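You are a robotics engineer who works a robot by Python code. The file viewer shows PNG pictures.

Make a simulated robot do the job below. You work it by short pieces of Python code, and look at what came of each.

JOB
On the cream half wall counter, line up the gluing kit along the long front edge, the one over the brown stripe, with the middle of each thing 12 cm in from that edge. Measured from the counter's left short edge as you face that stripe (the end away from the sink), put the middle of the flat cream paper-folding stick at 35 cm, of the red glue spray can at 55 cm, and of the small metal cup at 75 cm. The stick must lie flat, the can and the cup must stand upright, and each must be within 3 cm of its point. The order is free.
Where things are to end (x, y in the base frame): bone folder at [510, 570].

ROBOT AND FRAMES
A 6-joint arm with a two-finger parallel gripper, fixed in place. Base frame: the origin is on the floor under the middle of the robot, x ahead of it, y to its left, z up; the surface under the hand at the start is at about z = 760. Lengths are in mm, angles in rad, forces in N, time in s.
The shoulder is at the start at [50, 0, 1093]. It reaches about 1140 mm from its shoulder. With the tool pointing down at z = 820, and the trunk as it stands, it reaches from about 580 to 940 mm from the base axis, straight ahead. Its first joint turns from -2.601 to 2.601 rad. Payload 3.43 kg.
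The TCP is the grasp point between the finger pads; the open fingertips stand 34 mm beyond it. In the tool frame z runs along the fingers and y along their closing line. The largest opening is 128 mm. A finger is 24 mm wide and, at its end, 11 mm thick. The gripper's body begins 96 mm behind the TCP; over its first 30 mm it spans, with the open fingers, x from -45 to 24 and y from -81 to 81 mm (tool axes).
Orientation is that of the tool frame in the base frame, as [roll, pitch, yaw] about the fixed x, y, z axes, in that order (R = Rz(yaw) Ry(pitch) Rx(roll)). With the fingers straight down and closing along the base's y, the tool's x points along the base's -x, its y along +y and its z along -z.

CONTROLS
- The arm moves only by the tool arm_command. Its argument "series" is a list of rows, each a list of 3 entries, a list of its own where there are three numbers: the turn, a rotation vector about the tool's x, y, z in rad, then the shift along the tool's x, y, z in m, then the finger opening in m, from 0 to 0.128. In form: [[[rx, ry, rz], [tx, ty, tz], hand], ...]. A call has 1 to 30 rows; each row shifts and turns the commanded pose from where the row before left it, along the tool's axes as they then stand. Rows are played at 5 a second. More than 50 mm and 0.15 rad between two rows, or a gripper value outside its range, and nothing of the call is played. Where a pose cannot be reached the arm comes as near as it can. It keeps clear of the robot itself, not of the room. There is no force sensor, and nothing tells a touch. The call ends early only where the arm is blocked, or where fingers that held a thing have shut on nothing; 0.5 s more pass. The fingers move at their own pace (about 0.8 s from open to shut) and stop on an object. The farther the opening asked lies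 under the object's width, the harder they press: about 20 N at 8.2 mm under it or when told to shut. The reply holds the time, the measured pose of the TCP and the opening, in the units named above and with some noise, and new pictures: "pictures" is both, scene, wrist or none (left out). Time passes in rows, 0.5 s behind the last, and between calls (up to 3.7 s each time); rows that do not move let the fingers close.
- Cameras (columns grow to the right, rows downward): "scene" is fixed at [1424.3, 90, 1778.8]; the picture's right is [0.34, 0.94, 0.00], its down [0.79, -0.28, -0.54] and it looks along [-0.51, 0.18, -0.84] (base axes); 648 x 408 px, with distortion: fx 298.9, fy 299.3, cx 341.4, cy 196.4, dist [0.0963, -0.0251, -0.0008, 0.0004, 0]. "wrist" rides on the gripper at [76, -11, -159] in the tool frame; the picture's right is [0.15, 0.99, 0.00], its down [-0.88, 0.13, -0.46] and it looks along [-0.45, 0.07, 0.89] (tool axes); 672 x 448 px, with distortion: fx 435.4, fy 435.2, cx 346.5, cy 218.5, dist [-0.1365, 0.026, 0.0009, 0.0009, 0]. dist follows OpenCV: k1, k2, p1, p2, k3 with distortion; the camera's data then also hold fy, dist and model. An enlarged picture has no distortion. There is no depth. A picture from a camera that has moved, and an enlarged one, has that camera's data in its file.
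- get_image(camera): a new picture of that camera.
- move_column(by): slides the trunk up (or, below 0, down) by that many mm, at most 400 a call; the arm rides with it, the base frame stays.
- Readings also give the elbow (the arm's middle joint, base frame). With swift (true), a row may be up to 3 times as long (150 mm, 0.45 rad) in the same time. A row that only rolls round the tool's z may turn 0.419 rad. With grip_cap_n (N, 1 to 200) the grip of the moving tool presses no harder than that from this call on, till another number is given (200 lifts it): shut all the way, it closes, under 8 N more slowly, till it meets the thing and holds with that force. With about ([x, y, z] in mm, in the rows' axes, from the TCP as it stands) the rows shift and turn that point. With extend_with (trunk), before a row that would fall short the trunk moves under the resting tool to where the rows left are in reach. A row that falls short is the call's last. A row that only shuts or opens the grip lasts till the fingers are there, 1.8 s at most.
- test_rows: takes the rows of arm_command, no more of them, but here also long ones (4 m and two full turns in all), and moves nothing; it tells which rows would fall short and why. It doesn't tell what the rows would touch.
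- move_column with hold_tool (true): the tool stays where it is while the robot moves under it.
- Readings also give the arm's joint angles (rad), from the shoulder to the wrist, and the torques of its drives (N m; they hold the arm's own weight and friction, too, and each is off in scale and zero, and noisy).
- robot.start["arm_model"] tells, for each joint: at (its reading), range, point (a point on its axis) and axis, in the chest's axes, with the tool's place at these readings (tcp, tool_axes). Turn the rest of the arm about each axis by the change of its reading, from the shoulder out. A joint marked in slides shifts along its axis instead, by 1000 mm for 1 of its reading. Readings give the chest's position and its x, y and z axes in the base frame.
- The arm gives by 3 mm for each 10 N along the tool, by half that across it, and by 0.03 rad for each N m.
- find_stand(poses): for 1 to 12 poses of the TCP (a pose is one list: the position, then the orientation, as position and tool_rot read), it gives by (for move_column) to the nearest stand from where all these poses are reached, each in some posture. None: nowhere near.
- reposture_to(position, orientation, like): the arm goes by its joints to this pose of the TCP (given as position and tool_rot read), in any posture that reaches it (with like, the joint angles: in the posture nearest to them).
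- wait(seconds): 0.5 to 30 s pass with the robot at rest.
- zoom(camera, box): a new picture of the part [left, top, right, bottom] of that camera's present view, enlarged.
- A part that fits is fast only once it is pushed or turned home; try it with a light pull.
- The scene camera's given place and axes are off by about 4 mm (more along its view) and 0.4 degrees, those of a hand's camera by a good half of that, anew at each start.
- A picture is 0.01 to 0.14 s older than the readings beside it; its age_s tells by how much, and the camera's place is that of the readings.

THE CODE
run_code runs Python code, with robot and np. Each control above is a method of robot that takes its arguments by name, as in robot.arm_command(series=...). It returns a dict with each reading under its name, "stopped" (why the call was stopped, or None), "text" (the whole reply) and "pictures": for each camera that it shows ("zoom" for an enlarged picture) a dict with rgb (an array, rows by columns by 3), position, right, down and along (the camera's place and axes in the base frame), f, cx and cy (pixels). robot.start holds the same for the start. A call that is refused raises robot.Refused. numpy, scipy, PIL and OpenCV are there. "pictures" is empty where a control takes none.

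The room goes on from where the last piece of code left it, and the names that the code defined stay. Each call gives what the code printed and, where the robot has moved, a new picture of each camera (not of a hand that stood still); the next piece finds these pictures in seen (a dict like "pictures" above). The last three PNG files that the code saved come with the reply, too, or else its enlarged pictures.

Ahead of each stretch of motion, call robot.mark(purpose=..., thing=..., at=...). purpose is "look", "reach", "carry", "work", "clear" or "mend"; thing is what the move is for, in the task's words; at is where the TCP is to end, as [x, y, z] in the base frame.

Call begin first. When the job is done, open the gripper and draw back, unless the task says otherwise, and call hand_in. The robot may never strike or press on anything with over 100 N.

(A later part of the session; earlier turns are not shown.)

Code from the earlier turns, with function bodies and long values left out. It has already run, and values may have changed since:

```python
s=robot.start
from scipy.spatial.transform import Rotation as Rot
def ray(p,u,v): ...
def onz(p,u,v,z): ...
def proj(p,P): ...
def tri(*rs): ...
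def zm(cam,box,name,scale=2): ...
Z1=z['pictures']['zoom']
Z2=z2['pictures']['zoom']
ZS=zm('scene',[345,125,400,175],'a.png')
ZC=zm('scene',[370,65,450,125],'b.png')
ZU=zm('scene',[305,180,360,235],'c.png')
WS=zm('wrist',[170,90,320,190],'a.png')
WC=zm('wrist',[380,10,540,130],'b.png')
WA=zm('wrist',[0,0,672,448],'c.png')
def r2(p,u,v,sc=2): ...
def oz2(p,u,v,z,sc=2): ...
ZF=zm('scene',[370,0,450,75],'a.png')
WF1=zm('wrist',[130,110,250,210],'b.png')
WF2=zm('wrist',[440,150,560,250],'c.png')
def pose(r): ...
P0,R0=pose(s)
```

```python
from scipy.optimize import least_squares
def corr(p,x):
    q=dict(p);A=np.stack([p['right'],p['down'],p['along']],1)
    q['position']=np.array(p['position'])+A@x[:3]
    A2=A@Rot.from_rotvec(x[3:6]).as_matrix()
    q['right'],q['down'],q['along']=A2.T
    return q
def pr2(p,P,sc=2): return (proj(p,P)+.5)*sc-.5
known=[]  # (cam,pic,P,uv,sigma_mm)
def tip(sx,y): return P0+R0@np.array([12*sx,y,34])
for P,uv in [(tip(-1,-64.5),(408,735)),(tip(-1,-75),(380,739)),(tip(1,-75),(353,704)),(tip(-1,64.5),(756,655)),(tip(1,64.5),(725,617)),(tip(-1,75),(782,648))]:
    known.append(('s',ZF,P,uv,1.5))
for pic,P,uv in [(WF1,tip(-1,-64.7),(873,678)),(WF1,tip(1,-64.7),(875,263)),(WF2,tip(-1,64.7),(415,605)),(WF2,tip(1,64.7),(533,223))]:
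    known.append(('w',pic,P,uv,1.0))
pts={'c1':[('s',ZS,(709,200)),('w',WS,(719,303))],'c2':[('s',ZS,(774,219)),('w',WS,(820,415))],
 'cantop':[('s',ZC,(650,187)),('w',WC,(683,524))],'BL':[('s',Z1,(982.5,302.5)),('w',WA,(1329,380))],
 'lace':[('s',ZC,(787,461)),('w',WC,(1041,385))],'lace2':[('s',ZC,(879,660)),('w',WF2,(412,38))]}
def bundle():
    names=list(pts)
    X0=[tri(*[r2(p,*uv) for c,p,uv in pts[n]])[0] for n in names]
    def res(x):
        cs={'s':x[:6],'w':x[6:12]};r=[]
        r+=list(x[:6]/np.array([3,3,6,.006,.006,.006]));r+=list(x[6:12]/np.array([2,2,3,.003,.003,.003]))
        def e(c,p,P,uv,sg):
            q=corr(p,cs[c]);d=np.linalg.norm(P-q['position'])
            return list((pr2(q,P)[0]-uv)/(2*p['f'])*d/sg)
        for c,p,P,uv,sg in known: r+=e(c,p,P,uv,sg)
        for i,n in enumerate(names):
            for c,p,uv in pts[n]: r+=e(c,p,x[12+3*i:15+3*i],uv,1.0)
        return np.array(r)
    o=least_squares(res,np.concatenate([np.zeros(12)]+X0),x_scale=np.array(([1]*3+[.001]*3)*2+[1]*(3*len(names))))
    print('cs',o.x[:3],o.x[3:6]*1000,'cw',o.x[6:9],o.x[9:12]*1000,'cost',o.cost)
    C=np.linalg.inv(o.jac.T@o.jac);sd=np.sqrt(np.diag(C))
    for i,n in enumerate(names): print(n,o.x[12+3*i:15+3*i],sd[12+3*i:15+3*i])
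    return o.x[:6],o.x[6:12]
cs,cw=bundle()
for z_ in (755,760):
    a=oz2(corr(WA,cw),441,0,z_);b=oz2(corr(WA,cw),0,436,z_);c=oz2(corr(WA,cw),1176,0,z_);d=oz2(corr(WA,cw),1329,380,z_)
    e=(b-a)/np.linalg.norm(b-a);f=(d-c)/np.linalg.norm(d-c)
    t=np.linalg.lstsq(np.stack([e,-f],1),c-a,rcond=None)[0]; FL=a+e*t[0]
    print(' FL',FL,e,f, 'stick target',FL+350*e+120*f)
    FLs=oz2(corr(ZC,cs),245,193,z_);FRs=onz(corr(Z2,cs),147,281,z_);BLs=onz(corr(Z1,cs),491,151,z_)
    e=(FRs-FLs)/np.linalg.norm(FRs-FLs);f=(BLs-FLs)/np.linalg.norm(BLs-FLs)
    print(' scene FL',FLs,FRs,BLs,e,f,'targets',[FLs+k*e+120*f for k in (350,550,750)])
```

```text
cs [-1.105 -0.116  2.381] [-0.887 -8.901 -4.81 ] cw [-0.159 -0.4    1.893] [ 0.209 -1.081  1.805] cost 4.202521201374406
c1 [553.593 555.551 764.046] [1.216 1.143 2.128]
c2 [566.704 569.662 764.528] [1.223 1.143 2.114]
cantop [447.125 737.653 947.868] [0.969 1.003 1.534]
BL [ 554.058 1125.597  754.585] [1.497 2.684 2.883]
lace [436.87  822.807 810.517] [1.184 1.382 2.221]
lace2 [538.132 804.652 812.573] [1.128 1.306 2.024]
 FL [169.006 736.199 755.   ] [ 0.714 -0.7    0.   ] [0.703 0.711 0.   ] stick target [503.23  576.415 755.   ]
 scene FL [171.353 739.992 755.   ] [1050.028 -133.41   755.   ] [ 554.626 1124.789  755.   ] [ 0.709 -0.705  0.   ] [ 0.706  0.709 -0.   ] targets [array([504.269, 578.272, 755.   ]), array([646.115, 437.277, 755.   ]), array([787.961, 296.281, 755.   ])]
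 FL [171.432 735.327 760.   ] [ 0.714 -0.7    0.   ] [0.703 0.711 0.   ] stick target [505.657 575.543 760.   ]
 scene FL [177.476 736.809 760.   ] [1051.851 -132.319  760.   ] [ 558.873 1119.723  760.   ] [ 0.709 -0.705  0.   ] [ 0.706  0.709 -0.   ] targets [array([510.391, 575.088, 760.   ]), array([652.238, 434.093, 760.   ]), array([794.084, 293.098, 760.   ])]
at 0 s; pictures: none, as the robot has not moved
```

```python
ZSc,ZCc,ZUc,Z1c,Z2c=[corr(p,cs) for p in (ZS,ZC,ZU,Z1,Z2)]
WCc,WSc,WAc=[corr(p,cw) for p in (WC,WS,WA)]
cn=[oz2(ZSc,*uv,764) for uv in [(709,200),(774,219),(552,622),(481,598)]]
print('stick',cn,np.mean(cn,0),np.linalg.norm(cn[0]-cn[3]),np.linalg.norm(cn[2]-cn[3]),np.degrees(np.arctan2(*(cn[2]+cn[3]-cn[0]-cn[1])[[1,0]])))
for h in (6,8,10): print(h,pr2(ZSc,cn[2]-[0,0,h]),pr2(ZSc,cn[3]-[0,0,h]))
def circ(p,uvs,z):
    Q=np.array([oz2(p,u,v,z) for u,v in uvs])[:,:2]
    A=np.c_[2*Q,np.ones(len(Q))];x=np.linalg.lstsq(A,(Q**2).sum(1),rcond=None)[0]
    return x[:2],np.sqrt(x[2]+x[0]**2+x[1]**2)
for z_ in (754,757,760):
    print(z_,'can base w',circ(WCc,[(420,172),(360,176),(290,215),(247,280),(233,350),(250,420)],z_),'s',circ(ZCc,[(485,655),(497,680),(530,697),(565,701),(600,693),(620,672)],z_))
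    print('  cup base',circ(ZUc,[(543,525),(565,560),(600,582),(645,590),(690,583),(725,560),(748,520)],z_))
print('can top',circ(WCc,[(700,288),(906,480),(660,756),(452,560),(850,345),(830,680),(520,375)],947))
for z_ in (900,905,910): print(z_,'can shoulder',circ(WCc,[(640,244),(500,273),(405,380),(380,520),(400,585)],z_),circ(ZCc,[(553,290),(570,317),(605,336),(640,341),(675,332),(700,312)],z_))
for z_ in (810,815,820,825): print(z_,'cup rim',circ(ZUc,[(527,370),(560,298),(637,272),(720,302),(750,370),(715,438),(637,463),(562,437)],z_))
print('bottle base',circ(ZSc,[(854,735),(870,785),(910,820),(1090,818),(1125,780)],757))
for z_ in (960,980,1000): print('bottle top',oz2(ZSc,1140,66,z_))
print('pot base',onz(Z2c,430,208,757), 'white bottle',onz(Z2c,309,215,757))
for z_ in (900,950,1000,1050): print(z_,'leaves',[oz2(ZUc,*uv,z_)[:2] for uv in [(780,441),(893,203),(836,612),(1120,250)]], onz(Z2c,494,38,z_)[:2])
ZP=zm('scene',[320,175,410,285],'a.png')
ZB=zm('scene',[225,255,315,345],'b.png')
```

```text
stick [array([553.569, 555.526, 764.   ]), array([566.202, 569.736, 764.   ]), array([678.884, 458.439, 764.   ]), array([665.175, 443.852, 764.   ])] [615.958 506.888 764.   ] 157.8821218614295 20.017991031312953 -44.83115519752407
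6 [[550.675 636.579]] [[479.959 612.623]]
8 [[550.177 641.384]] [[479.554 617.443]]
10 [[549.68  646.177]] [[479.15 622.25]]
754 can base w (array([448.224, 738.55 ]), np.float64(24.429175739138277)) s (array([443.268, 741.602]), np.float64(24.3629106848377))
  cup base (array([861.442, 241.745]), np.float64(27.93111890928362))
757 can base w (array([448.008, 738.014]), np.float64(24.283136114163927)) s (array([446.14 , 739.689]), np.float64(24.29145554570153))
  cup base (array([863.088, 241.298]), np.float64(27.849198402558127))
760 can base w (array([447.791, 737.478]), np.float64(24.137096489201515)) s (array([449.013, 737.776]), np.float64(24.220000406545726))
  cup base (array([864.734, 240.851]), np.float64(27.767277895870063))
can top (array([447.779, 737.442]), np.float64(22.848785194823865))
900 can shoulder (array([448.312, 738.987]), np.float64(24.429199243325254)) (array([437.185, 744.757]), np.float64(24.140273046708018))
905 can shoulder (array([447.802, 737.721]), np.float64(24.085931644229607)) (array([442.804, 741.021]), np.float64(24.0026215198397))
910 can shoulder (array([447.292, 736.456]), np.float64(23.742664045142188)) (array([448.423, 737.284]), np.float64(23.86496999297759))
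810 cup rim (array([855.465, 243.511]), np.float64(28.27807542080434))
815 cup rim (array([858.398, 242.714]), np.float64(28.131839032582533))
820 cup rim (array([861.331, 241.917]), np.float64(27.985602644361887))
825 cup rim (array([864.264, 241.12 ]), np.float64(27.839366256133133))
bottle base (array([746.574, 554.313]), np.float64(35.850962862653866))
bottle top [716.    574.456 960.   ]
bottle top [733.301 562.581 980.   ]
bottle top [ 750.602  550.705 1000.   ]
pot base [1083.285  295.732  757.   ] white bottle [1032.652  117.205  757.   ]
900 leaves [array([937.768, 253.251]), array([885.576, 299.455]), array([983.238, 250.564]), array([915.411, 344.839])] [909.903 460.305]
950 leaves [array([965.415, 243.909]), array([916.199, 287.479]), array([1008.292,  241.376]), array([944.333, 330.275])] [939.139 439.157]
1000 leaves [array([993.062, 234.568]), array([946.822, 275.503]), array([1033.346,  232.188]), array([973.255, 315.711])] [968.375 418.009]
1050 leaves [array([1020.709,  225.226]), array([977.445, 263.527]), array([1058.401,  223.   ]), array([1002.177,  301.147])] [997.611 396.861]
a.png 3.76 times; it has an f, cx and cy of its own 1124.2 235.8 80.3 (411, 648, 3)
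b.png 4.68 times; it has an f, cx and cy of its own 1397.9 652.2 -269.5 (411, 648, 3)
at 0 s; pictures: a.png, b.png
```

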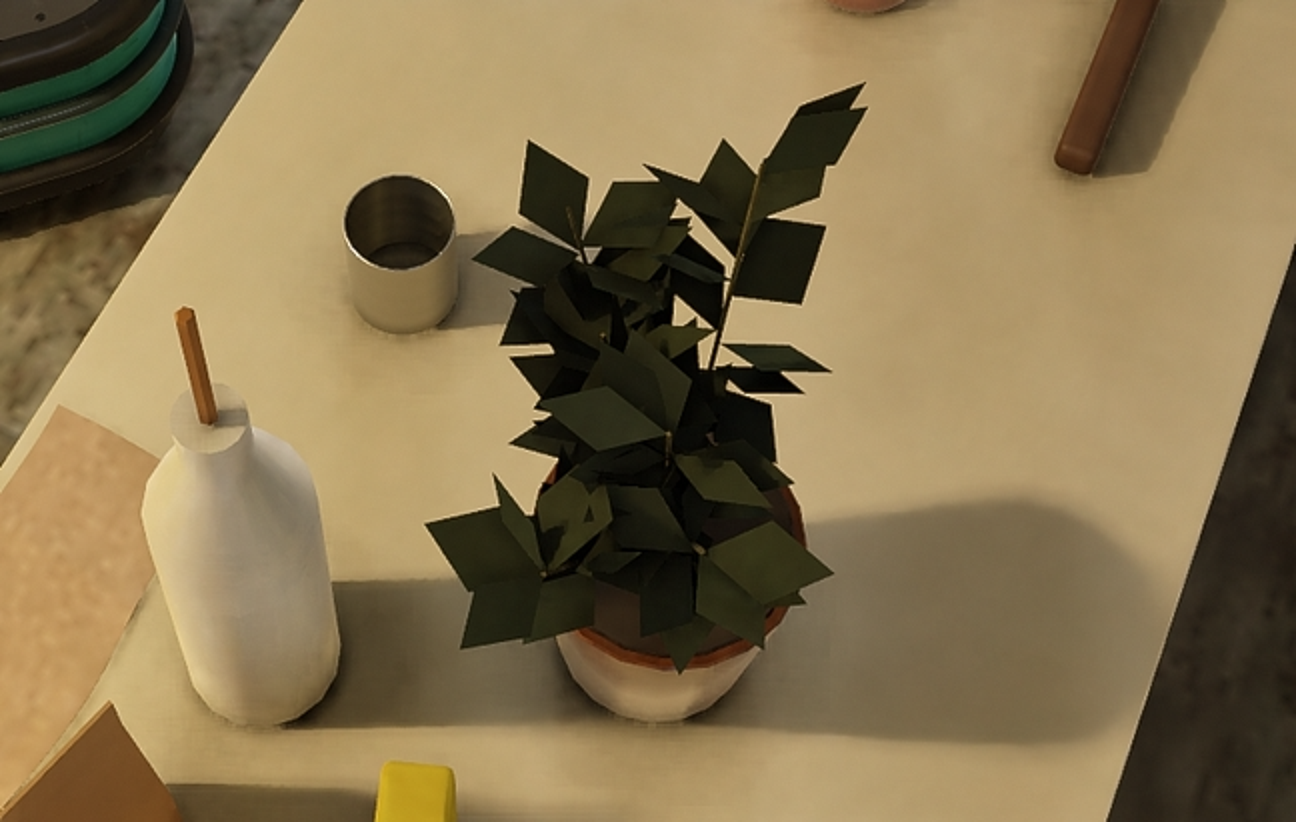

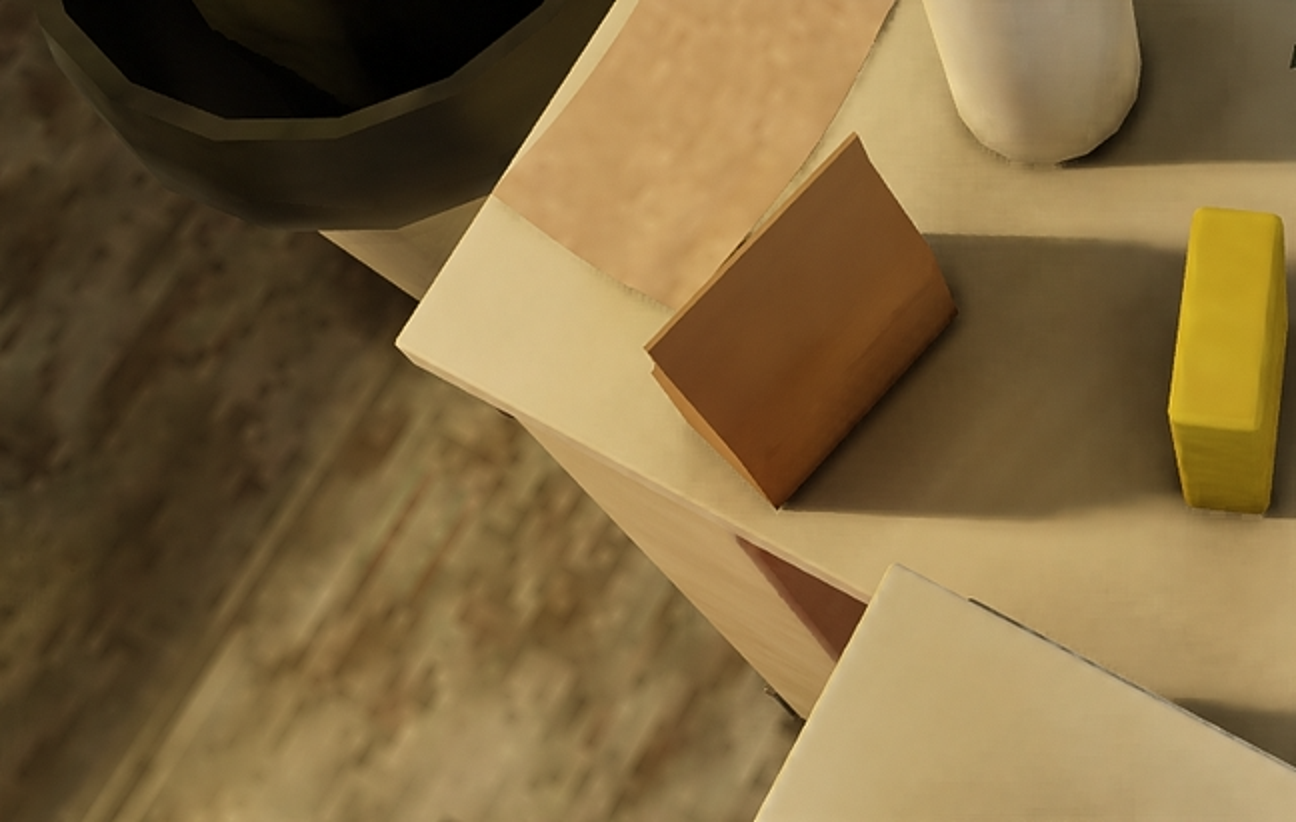

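```python
from scipy.spatial.transform import Slerp
def Rdown(yaw_deg): return Rot.from_euler('xyz',[np.pi,0,np.radians(yaw_deg)]).as_matrix()
cur={'P':P0.copy(),'R':R0.copy(),'g':128.0}
def blend(pts,rad):
    pts=[np.array(p,float) for p in pts];out=[pts[0]]
    for i in range(1,len(pts)-1):
        a,b,c=pts[i-1:i+2];la=np.linalg.norm(b-a);lc=np.linalg.norm(c-b)
        r=rad[i-1] if hasattr(rad,'__len__') else rad
        ra=min(r,la*(0.5 if i>1 else 0.8));rc=min(r,lc*(0.5 if i<len(pts)-2 else 0.8))
        p=b+(a-b)/la*ra;q=b+(c-b)/lc*rc
        for t in np.linspace(0,1,15): out.append((1-t)**2*p+2*t*(1-t)*b+t*t*q)
    out.append(pts[-1]);return np.array(out)
def plan(way,R1=None,g1=None,rad=40,vmax=42,v0=10,v1=8,acc=12,rspan=(0,1),gspan=(0,1),start=None):
    st=start or cur
    Q=blend([st['P']]+list(way),rad);d=np.r_[0,np.cumsum(np.linalg.norm(np.diff(Q,axis=0),axis=1))];L=d[-1]
    R1=st['R'] if R1 is None else R1;g1=st['g'] if g1 is None else g1
    rv=Rot.from_matrix(st['R'].T@R1).as_rotvec()
    n=1
    while True:
        k=np.arange(n);v=np.minimum(np.minimum(v0+acc*k,v1+acc*(n-1-k)),vmax)
        if v.sum()>=L:
            u=np.cumsum(v)/v.sum();ur=np.clip((u-rspan[0])/(rspan[1]-rspan[0]),0,1)
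            if np.max(np.diff(np.r_[0,ur]))*np.linalg.norm(rv)<0.145: break
        n+=1
    ug=np.clip((u-gspan[0])/(gspan[1]-gspan[0]),0,1)
    return [dict(P=np.array([np.interp(a*L,d,Q[:,j]) for j in range(3)]),R=st['R']@Rot.from_rotvec(rv*b).as_matrix(),g=st['g']+(g1-st['g'])*c) for a,b,c in zip(u,ur,ug)]
def rows(ps):
    p=cur;out=[]
    for q in ps:
        out.append([Rot.from_matrix(p['R'].T@q['R']).as_rotvec().tolist(),(p['R'].T@(q['P']-p['P'])/1000).tolist(),float(np.clip(q['g'],0,128))/1000]);p=q
    return out
def grip(ps,g):
    q=dict(ps[-1] if ps else cur);q['g']=g;return ps+[q]
def go(ps,**kw):
    global last
    r=robot.arm_command(series=rows(ps),**kw);last=r
    cur.update(ps[-1]);Pm,Rm=pose(r)
    print(len(ps),'rows; stopped:',r['stopped'],'| meas',Pm,'err',Pm-cur['P'],'rot err',Rot.from_matrix(cur['R'].T@Rm).as_rotvec(),'grip',r['grip_width'],'t',r['t'])
    print(' joints',r['joint angles'],'torques',r['joint torques'],'chest',r['chest position'])
    return r
E=np.array([0.7095,-0.7047,0]);F=np.array([0.7047,0.7095,0])
stick=np.array([616,507,0.]);G=stick-10*E
ps=plan([[G[0]-8,G[1]+4,960],[G[0],G[1],850]],R1=Rdown(135.2),g1=52,rad=70,rspan=(0,.75),gspan=(0,.7))
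for p in ps: print(p['P'],round(p['g']))
print(robot.test_rows(series=rows(ps))['text'])
robot.mark(purpose='reach',thing='flat cream paper-folding stick',at=[G[0],G[1],794])
r=go(ps,pictures='both')
W1=r['pictures']['wrist']
```

```text
[ 492.67   654.366 1092.632] 125
[ 503.385  640.871 1079.502] 118
[ 519.944  620.015 1059.21 ] 107
[ 540.4    594.252 1034.144] 93
[ 560.855  568.489 1009.078] 80
[580.321 544.169 981.982] 66
[595.234 526.341 947.952] 52
[604.028 516.987 908.782] 52
[606.906 515.046 877.481] 52
[608.334 514.333 857.852] 52
[608.905 514.047 850.   ] 52
every row is in reach
11 rows; stopped: None | meas [609.  514.  850.2] err [ 0.095 -0.047  0.2  ] rot err [0.003 0.005 0.003] grip 52.0 t 2.7
 joints [-0.742, 1.574, 0.0, 0.241, 0.003, -1.58, 1.525] torques [-0.27, 24.22, 0.36, -0.37, 0.03, -0.03, 0.26] chest [0.1, 1.0, 1093.6]
at 3 s; pictures: scene, wrist
```

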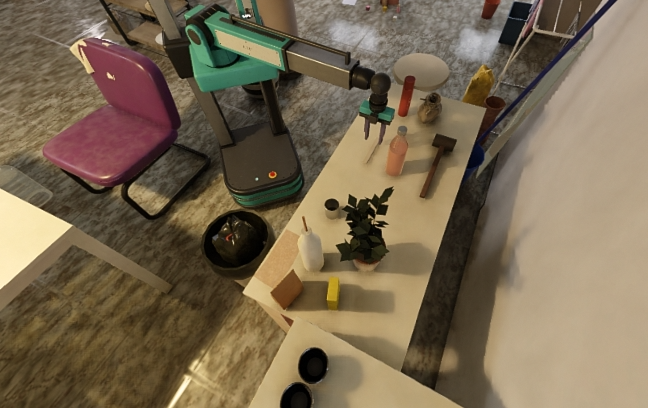

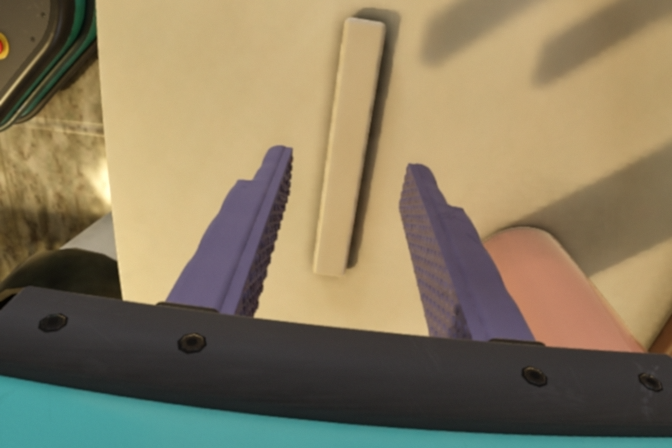

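```python
Wa=zm('wrist',[310,0,430,80],'a.png')
Wb=zm('wrist',[270,225,390,305],'b.png')
Zg=zm('scene',[345,95,420,175],'c.png')
P1,R1=pose(r)
for sy in(-1,1):
  for sx in (-1,1):
    for th in (0.5,11):
      Q=P1+R1@np.array([12*sx,sy*(26+th),34]);print(sx,sy,th,pr2(corr(Zg,cs),Q))
print(pr2(corr(Wa,cw),cn[:2]),pr2(corr(Wb,cw),cn[2:]))
```

```text
a.png 5.13 times; it has an f, cx and cy of its own 2234.2 210.5 1170.1 (448, 672, 3)
b.png 5.55 times; it has an f, cx and cy of its own 2415.3 428.8 -36.4 (448, 672, 3)
c.png 5.20 times; it has an f, cx and cy of its own 1554.2 111.9 520.8 (411, 648, 3)
-1 -1 0.5 [[485.533 457.163]]
-1 -1 11 [[462.455 449.14 ]]
1 -1 0.5 [[507.968 419.007]]
1 -1 11 [[485.051 411.127]]
-1 1 0.5 [[603.381 498.13 ]]
-1 1 11 [[627.001 506.342]]
1 1 0.5 [[624.984 459.241]]
1 1 11 [[648.435 467.305]]
[[438.876 218.488]
 [823.417 255.737]] [[820.63  544.499]
 [489.422 511.671]]
at 3 s; pictures: a.png, b.png, c.png
```

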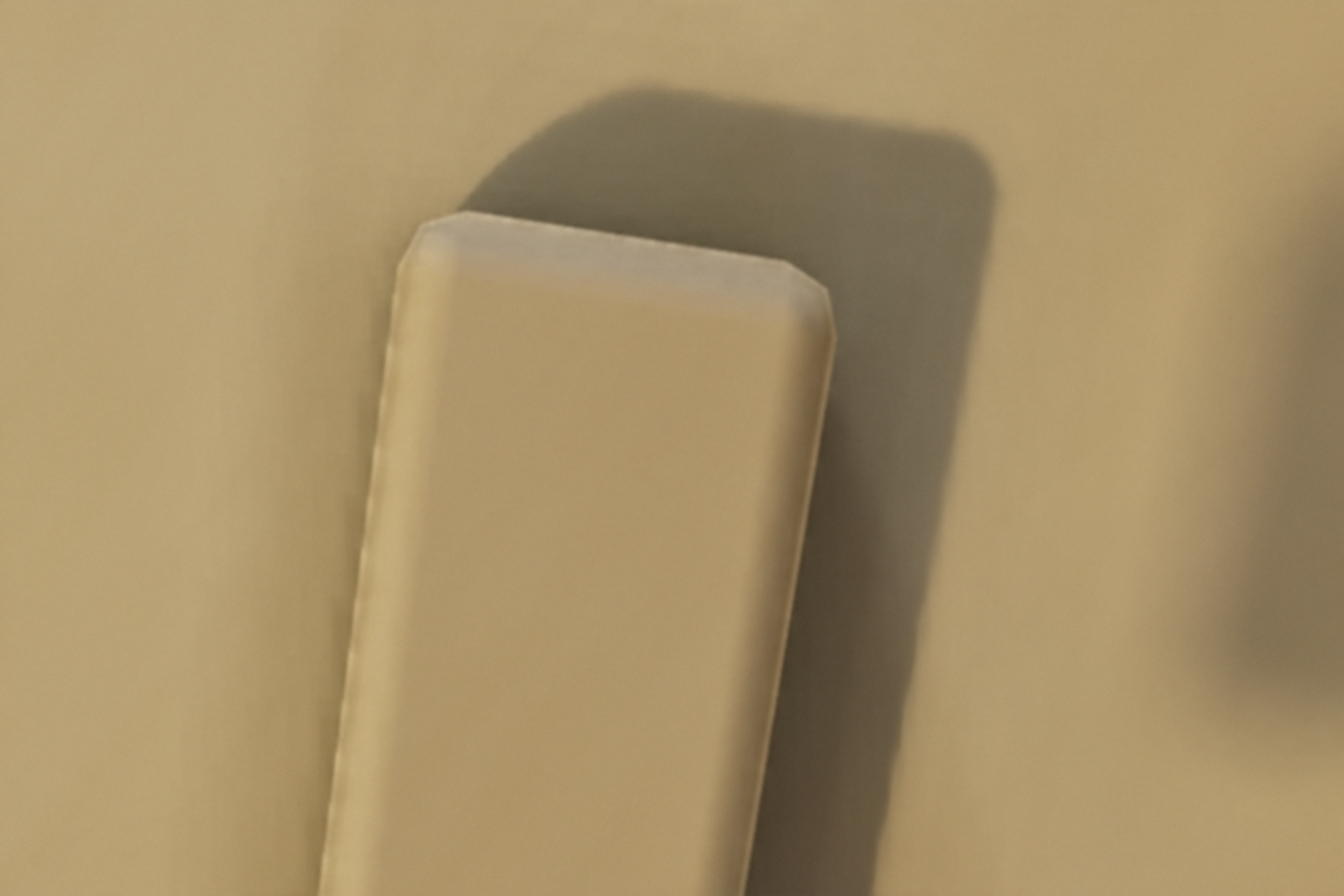

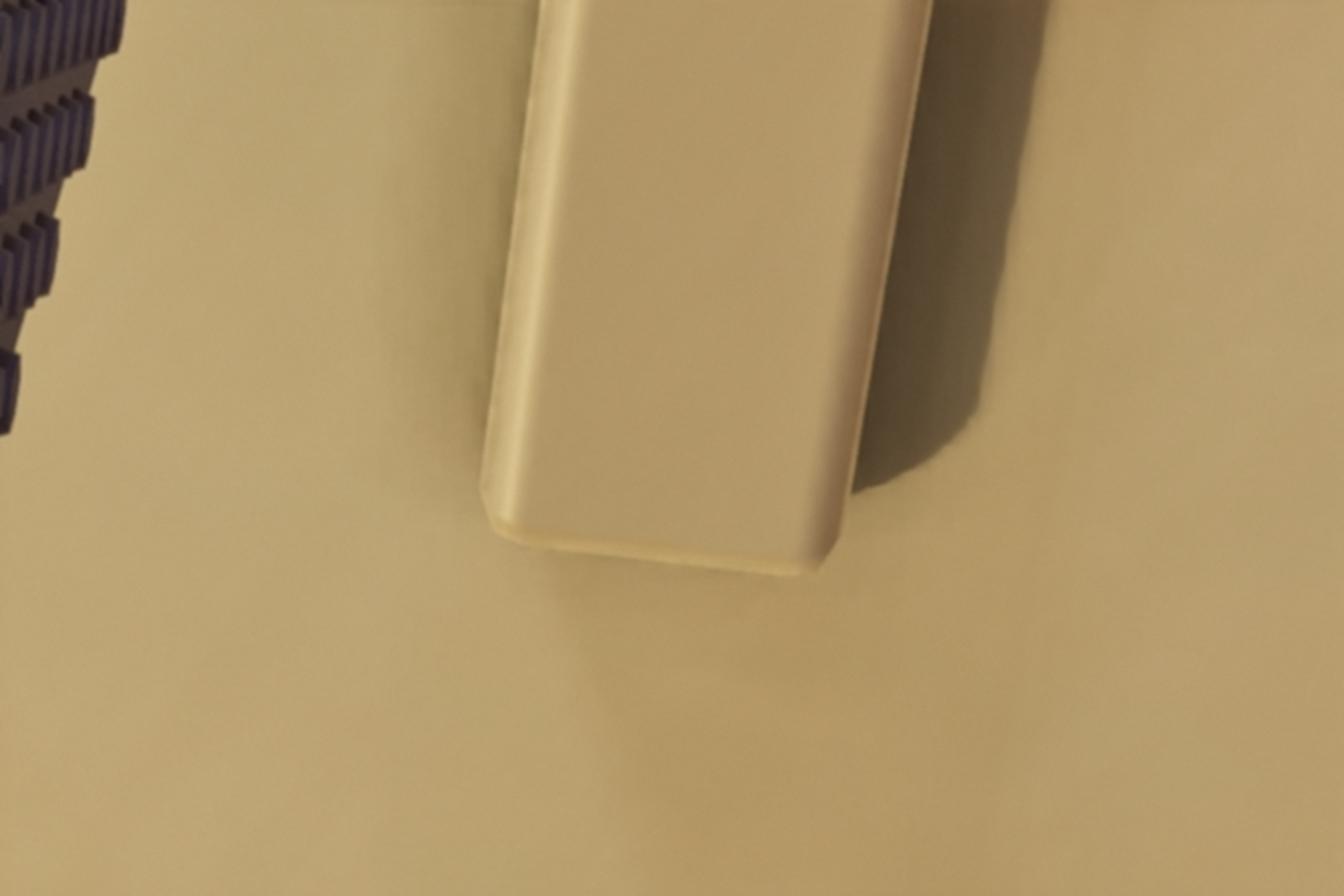

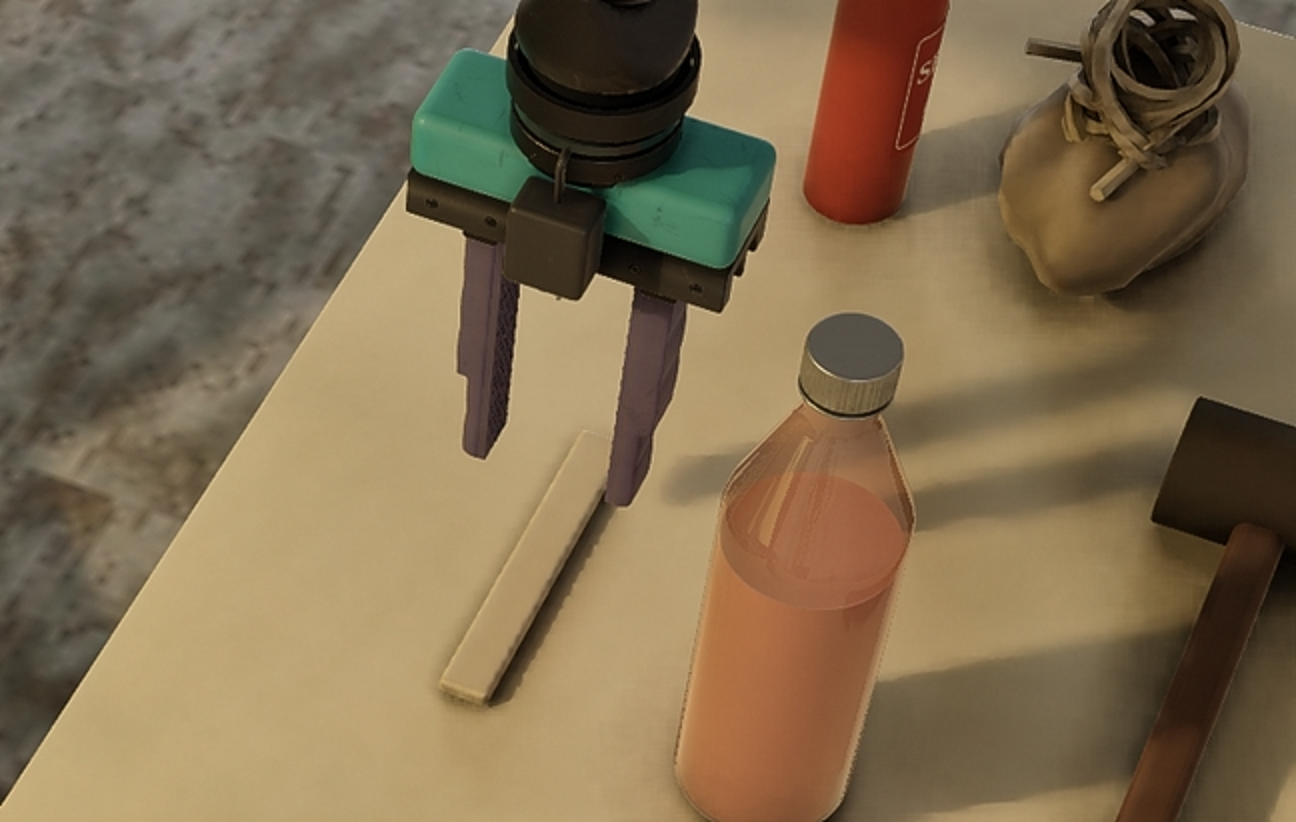

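```python
def tip1(sx,y): return P1+R1@np.array([12*sx,y,34])
for P,uv in [(tip1(-1,-26.5),(485,460)),(tip1(-1,-37),(463,454)),(tip1(-1,26.5),(606,501)),(tip1(-1,37),(628,507))]:
    known.append(('s',Zg,P,uv,1.5))
pts['c1'].append(('w',Wa,(421,226)));pts['c2'].append(('w',Wa,(824,288)))
pts['c3']=[('s',ZS,(552,623)),('w',Wb,(828,562))];pts['c4']=[('s',ZS,(481,599)),('w',Wb,(492,526))]
cs,cw=bundle()
ZSc,ZCc,ZUc,Z1c,Z2c=[corr(p,cs) for p in (ZS,ZC,ZU,Z1,Z2)]
WCc,WSc,WAc=[corr(p,cw) for p in (WC,WS,WA)]
for z_ in (754,757,760):
    print(z_,'can base w',circ(WCc,[(420,172),(360,176),(290,215),(247,280),(233,350),(250,420)],z_),'s',circ(ZCc,[(485,655),(497,680),(530,697),(565,701),(600,693),(620,672)],z_))
print('shadow corner',tri(r2(ZSc,806,229),r2(WSc,899,424),r2(corr(Wa,cw),988,152)))
print('shadow corner2',tri(r2(ZSc,592,630),r2(corr(Wb,cw),973,420)))
```

```text
cs [-0.936 -0.236  4.768] [ 0.077 -9.264 -3.666] cw [ 0.052 -0.483  1.461] [-0.17  -2.493  1.698] cost 5.699268214785397
c1 [553.283 555.002 765.175] [0.755 0.688 1.591]
c2 [566.792 569.079 765.781] [0.751 0.698 1.572]
cantop [447.051 737.424 948.192] [0.945 0.964 1.402]
BL [ 554.074 1124.309  755.18 ] [1.437 2.299 2.242]
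lace [436.898 822.219 811.225] [1.141 1.252 1.858]
lace2 [538.03  804.02  813.246] [1.047 1.157 1.651]
c3 [679.157 458.174 765.513] [0.985 0.892 1.417]
c4 [665.274 443.581 765.359] [0.972 0.903 1.429]
754 can base w (array([448.278, 738.128]), np.float64(24.443136536740347)) s (array([442.363, 741.706]), np.float64(24.329316172607182))
757 can base w (array([448.059, 737.596]), np.float64(24.297114290541728)) s (array([445.24 , 739.791]), np.float64(24.257823903990356))
760 can base w (array([447.841, 737.064]), np.float64(24.15109204436584)) s (array([448.117, 737.876]), np.float64(24.186331635394204))
shadow corner (array([567.716, 579.094, 759.567]), [np.float64(0.17931277193277836), np.float64(0.3885766033244224), np.float64(0.35079860874303304)])
shadow corner2 (array([679.857, 469.161, 759.055]), [np.float64(0.19118563001725683), np.float64(0.19118563001727337)])
at 3 s; pictures: none, as the robot has not moved
```

```python
ZT=759.0
stick=np.array([616.1,506.5,0.]);G=stick-10*E
robot.mark(purpose='reach',thing='flat cream paper-folding stick',at=[G[0],G[1],794.3])
ps=plan([[G[0],G[1],794.3]],g1=40,v1=5,acc=9)
ps=grip(grip(ps,40),0)
r=go(ps,pictures='both')
```

```text
7 rows; stopped: None | meas [609.5 514.2 794.9] err [0.495 0.653 0.6  ] rot err [0.005 0.003 0.003] grip 21.1 t 4.7
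 joints [-0.742, 1.503, 0.0, 0.243, 0.002, -1.506, 1.525] torques [-0.47, 23.88, 0.71, -3.07, -0.03, -0.08, 0.16] chest [0.1, 1.0, 1093.6]
at 5 s; pictures: scene, wrist
```

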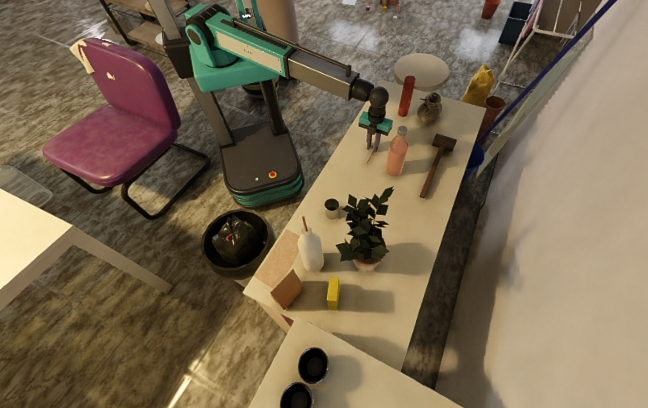

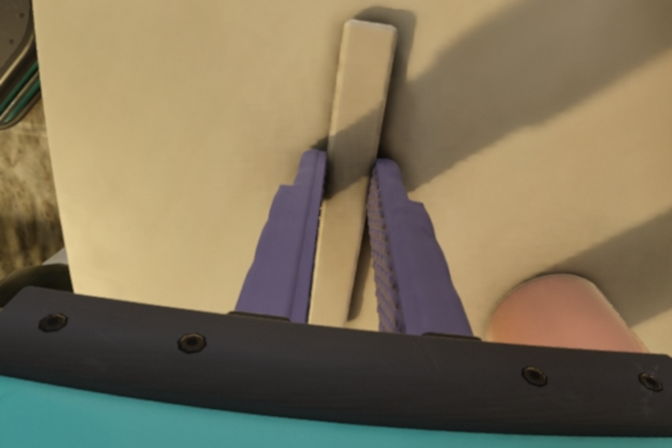

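```python
Tst=np.array([508.5,573.5,0]);Tcan=Tst+200*E;Tcup=Tst+400*E;print(Tst,Tcan,Tcup)
H=Tst-10*E
robot.mark(purpose='carry',thing='flat cream paper-folding stick',at=[H[0],H[1],794.6])
ps=plan([[G[0],G[1],828],[H[0],H[1],828],[H[0],H[1],794.6]],rad=24,vmax=28,v0=8,v1=4,acc=8)
r=go(ps,pictures='both')
Zg=zm('scene',[345,85,420,165],'c.png')
```

```text
[508.5 573.5   0. ] [650.4  432.56   0.  ] [792.3  291.62   0.  ]
10 rows; stopped: stopped in row 10: the held thing left the tool; the commanded pose is now the measured one | meas [501.9 581.1 802.1] err [0.495 0.553 7.5  ] rot err [0.003 0.003 0.003] grip 0.1 t 7.2
 joints [-0.909, 1.51, 0.0, 0.218, 0.003, -1.513, 1.693] torques [0.96, 22.05, 0.55, -2.15, 0.15, 0.0, 0.21] chest [-0.1, 0.8, 1093.5]
c.png 5.22 times; it has an f, cx and cy of its own 1559.0 111.3 572.7 (411, 648, 3)
at 7 s; pictures: scene, wrist, c.png
```

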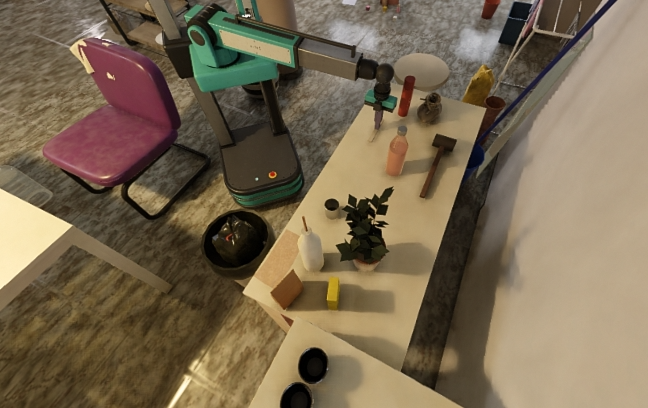

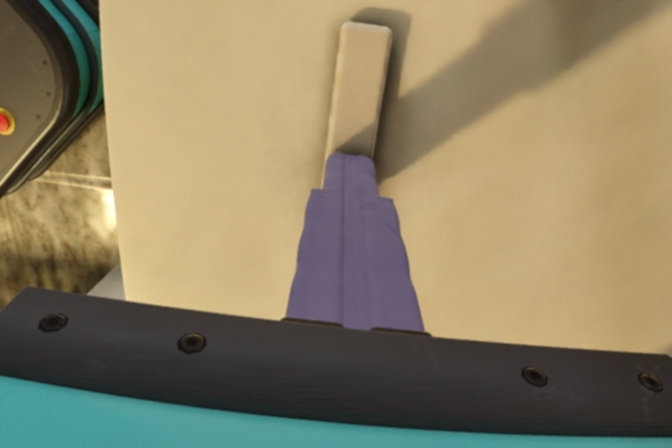

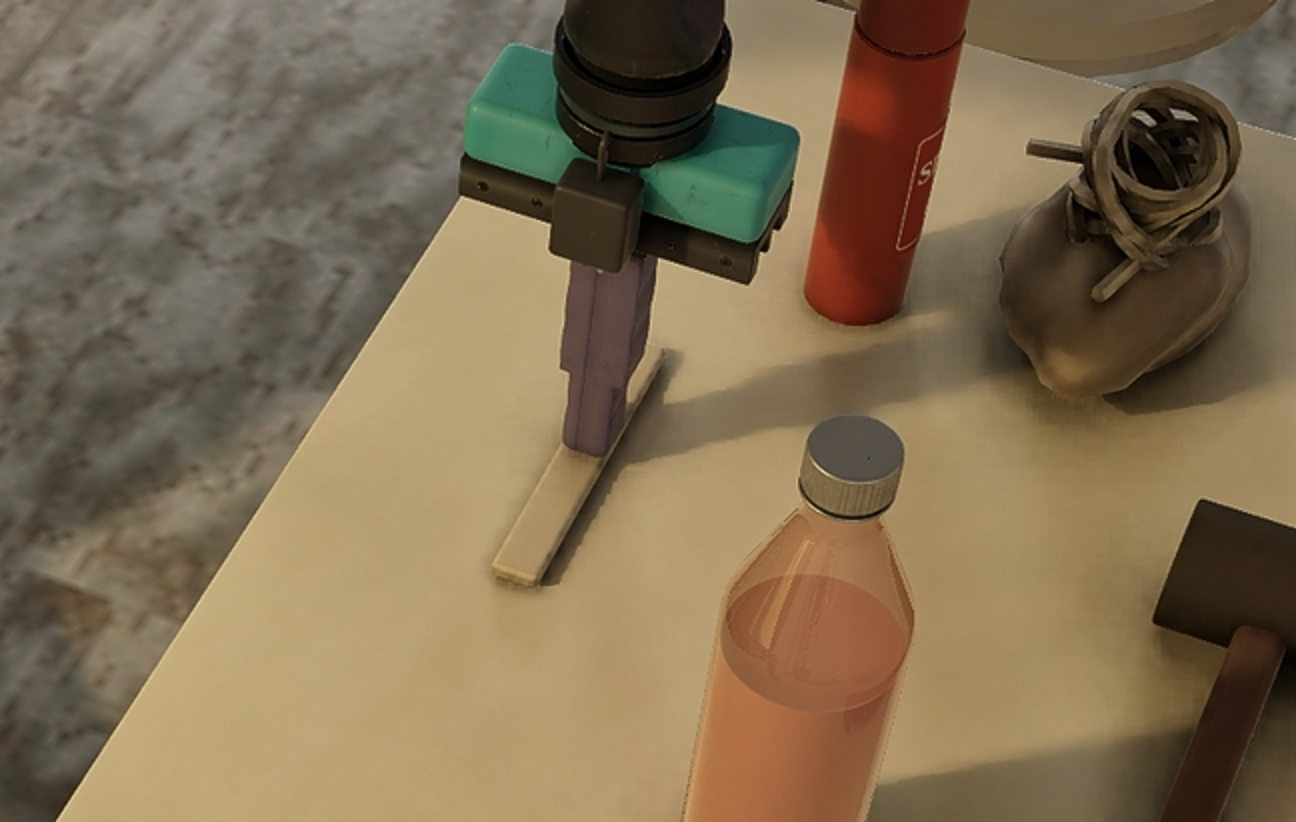

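```python
Pm,Rm=pose(r);cur.update(P=Pm,R=Rm,g=0.0)
Zgc=corr(Zg,cs);W2=corr(r['pictures']['wrist'],cw)
a=[onz(W2,342,22,766),onz(W2,392,28,766)];b=[oz2(Zgc,537,575,766),oz2(Zgc,493,563,766)]
print(a,b,oz2(Zgc,664,350,766),'centre',np.mean(a+b,0),'target',Tst)
e1=onz(W2,103,20,ZT);e2=onz(W2,124,295,ZT);print('edge',e1,e2,(np.mean(a+b,0)-e1)@F,(np.mean(a+b,0)-e2)@F)
print('boot ring',tri(r2(ZCc,975,465),r2(WAc,1045,258)))
print('boot outline',[oz2(WAc,*uv,785) for uv in [(867,340),(872,270),(887,245),(965,158),(1050,135)]], 'ring near',[oz2(WAc,*uv,850) for uv in [(955,250),(990,210),(960,310)]])
```

```text
[array([444.07 , 620.907, 766.   ]), array([458.339, 636.254, 766.   ])] [array([570.637, 525.722, 766.   ]), array([557.641, 510.29 , 766.   ])] [460.742 634.014 766.   ] centre [507.672 573.293 766.   ] target [508.5 573.5   0. ]
edge [376.653 537.57  759.   ] [483.718 428.599 759.   ] 117.67442926486352 119.54061624326299
boot ring (array([486.714, 857.691, 836.717]), [np.float64(3.2710338249429904), np.float64(3.2710338249428283)])
boot outline [array([563.108, 783.398, 785.   ]), array([517.71 , 775.127, 785.   ]), array([501.231, 780.391, 785.   ]), array([445.333, 812.484, 785.   ]), array([426.061, 857.24 , 785.   ])] ring near [array([486.191, 798.774, 850.   ]), array([463.493, 810.583, 850.   ]), array([517.733, 811.371, 850.   ])]
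at 7 s; pictures: none, as the robot has not moved
```

```python
can=np.array([447.4,737.5,0.]);Zv=np.array([0,0,1.])
p0=cur['P'].copy()
way=[p0+Zv*55, can+85*E+Zv*893, can+Zv*885]
ps=plan(way,R1=Rdown(135.2),g1=80,rad=[35,35],vmax=36,v0=10,v1=7,acc=10,gspan=(0.05,.5))
for p in ps: print(p['P'],round(p['g']),'E,F rel can',((p['P']-can)@E).round(1),((p['P']-can)@F).round(1))
print(robot.test_rows(series=rows(ps))['text'])
robot.mark(purpose='reach',thing='red glue spray can',at=(can+Zv*885).tolist())
r=go(ps,pictures='both')
Zg=zm('scene',[355,55,450,150],'c.png')
```

```text
[501.9   581.1   811.128] 0 E,F rel can 148.9 -72.6
[501.924 581.503 829.168] 12 E,F rel can 148.6 -72.3
[502.513 591.282 853.985] 33 E,F rel can 142.1 -64.9
[504.145 618.411 870.98 ] 58 E,F rel can 124.2 -44.5
[505.862 648.845 882.248] 80 E,F rel can 104.0 -21.7
[499.337 679.455 889.671] 80 E,F rel can 77.8 -4.6
[479.923 705.197 889.314] 80 E,F rel can 45.8 0.0
[462.705 722.299 887.03 ] 80 E,F rel can 21.6 0.0
[451.864 733.066 885.592] 80 E,F rel can 6.3 -0.0
[447.4 737.5 885. ] 80 E,F rel can 0.0 0.0
every row is in reach
10 rows; stopped: None | meas [448.1 739.1 884.2] err [ 0.7  1.6 -0.8] rot err [0.002 0.003 0.003] grip 80.3 t 9.6
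 joints [-1.077, 1.616, 0.0, 0.319, 0.003, -1.618, 1.861] torques [0.24, 26.85, 0.33, 0.5, 0.03, 0.06, 0.22] chest [0.1, 1.0, 1093.6]
c.png 4.43 times; it has an f, cx and cy of its own 1323.9 57.4 612.6 (411, 648, 3)
at 10 s; pictures: scene, wrist, c.png
```

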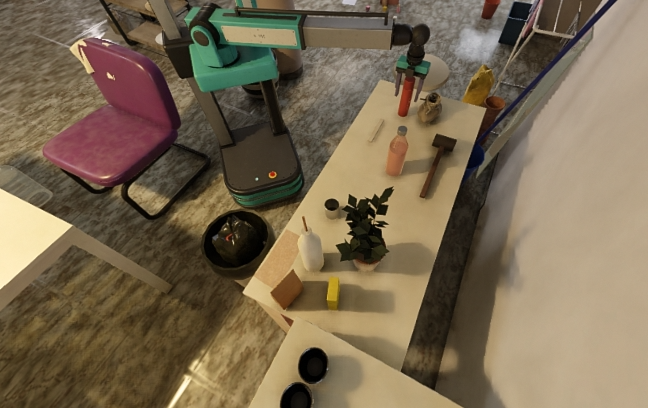

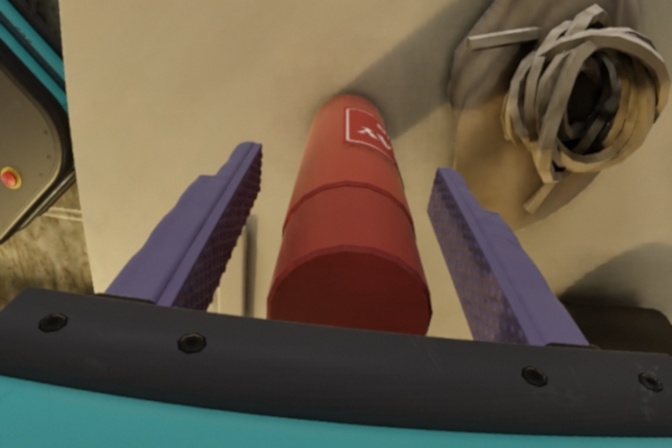

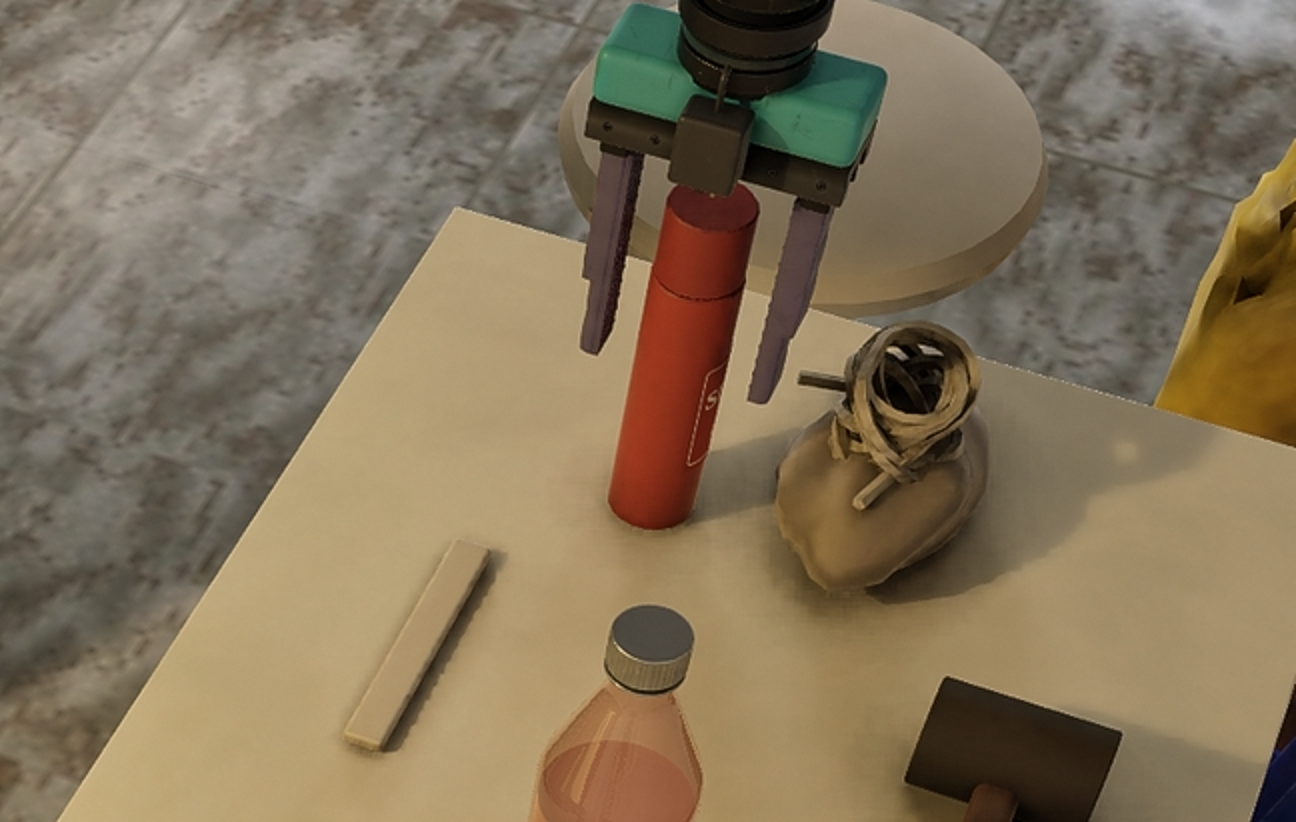

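```python
W3=corr(r['pictures']['wrist'],cw)
def circ1(p,uvs,z): return circ(p,[(2*u+.5,2*v+.5) for u,v in uvs],z)
print(circ1(W3,[(266,305),(280,272),(320,248),(355,245),(400,258),(425,285),(431,315)],947))
robot.mark(purpose='reach',thing='red glue spray can',at=(can+Zv*885).tolist())
r=go(grip([],0),pictures='both')
```

```text
(array([448.876, 736.833]), np.float64(22.963038066557214))
1 rows; stopped: None | meas [448.  737.9 884.7] err [ 0.6  0.4 -0.3] rot err [0.002 0.003 0.003] grip 47.5 t 10.8
 joints [-1.075, 1.616, 0.0, 0.319, 0.003, -1.616, 1.861] torques [0.05, 25.79, 0.54, 0.83, 0.13, -0.07, 0.22] chest [0.1, 0.9, 1093.6]
at 11 s; pictures: scene, wrist
```

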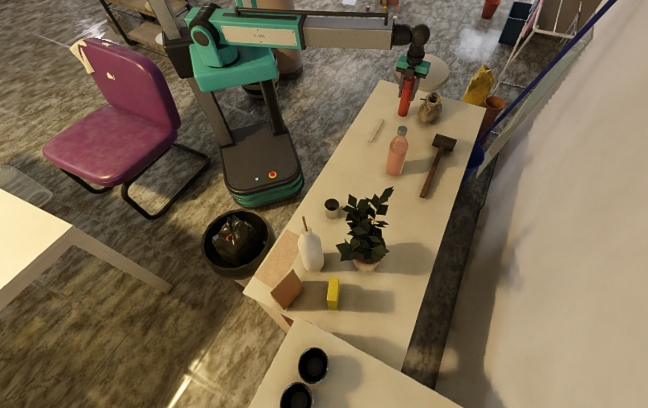

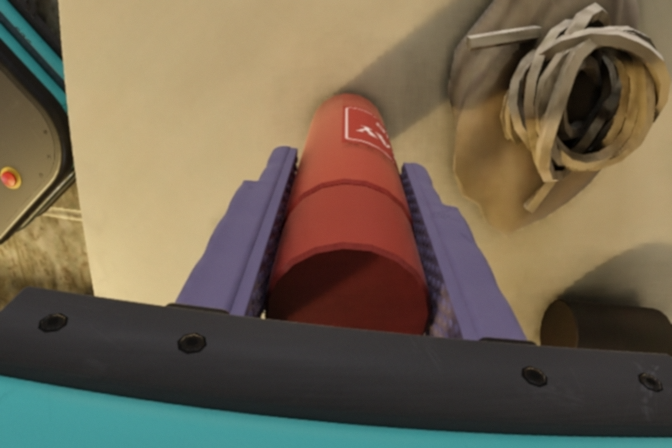

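```python
robot.mark(purpose='carry',thing='red glue spray can',at=(Tcan+Zv*884.5).tolist())
ps=plan([can+Zv*935,Tcan+Zv*935,Tcan+Zv*884.5],rad=36,vmax=38,v0=8,v1=3,acc=8)
r=go(ps,pictures='both')
Zg=zm('scene',[320,95,420,195],'c.png')
W4=corr(r['pictures']['wrist'],cw)
```

```text
16 rows; stopped: None | meas [652.4 433.4 885.1] err [2.   0.84 0.6 ] rot err [0.002 0.005 0.003] grip 47.5 t 14.2
 joints [-0.623, 1.621, 0.0, 0.223, 0.002, -1.623, 1.407] torques [0.64, 22.24, 0.76, 0.86, 0.13, 0.05, 0.21] chest [0.1, 1.0, 1093.7]
c.png 4.16 times; it has an f, cx and cy of its own 1243.1 205.9 416.2 (411, 648, 3)
at 14 s; pictures: scene, wrist, c.png
```

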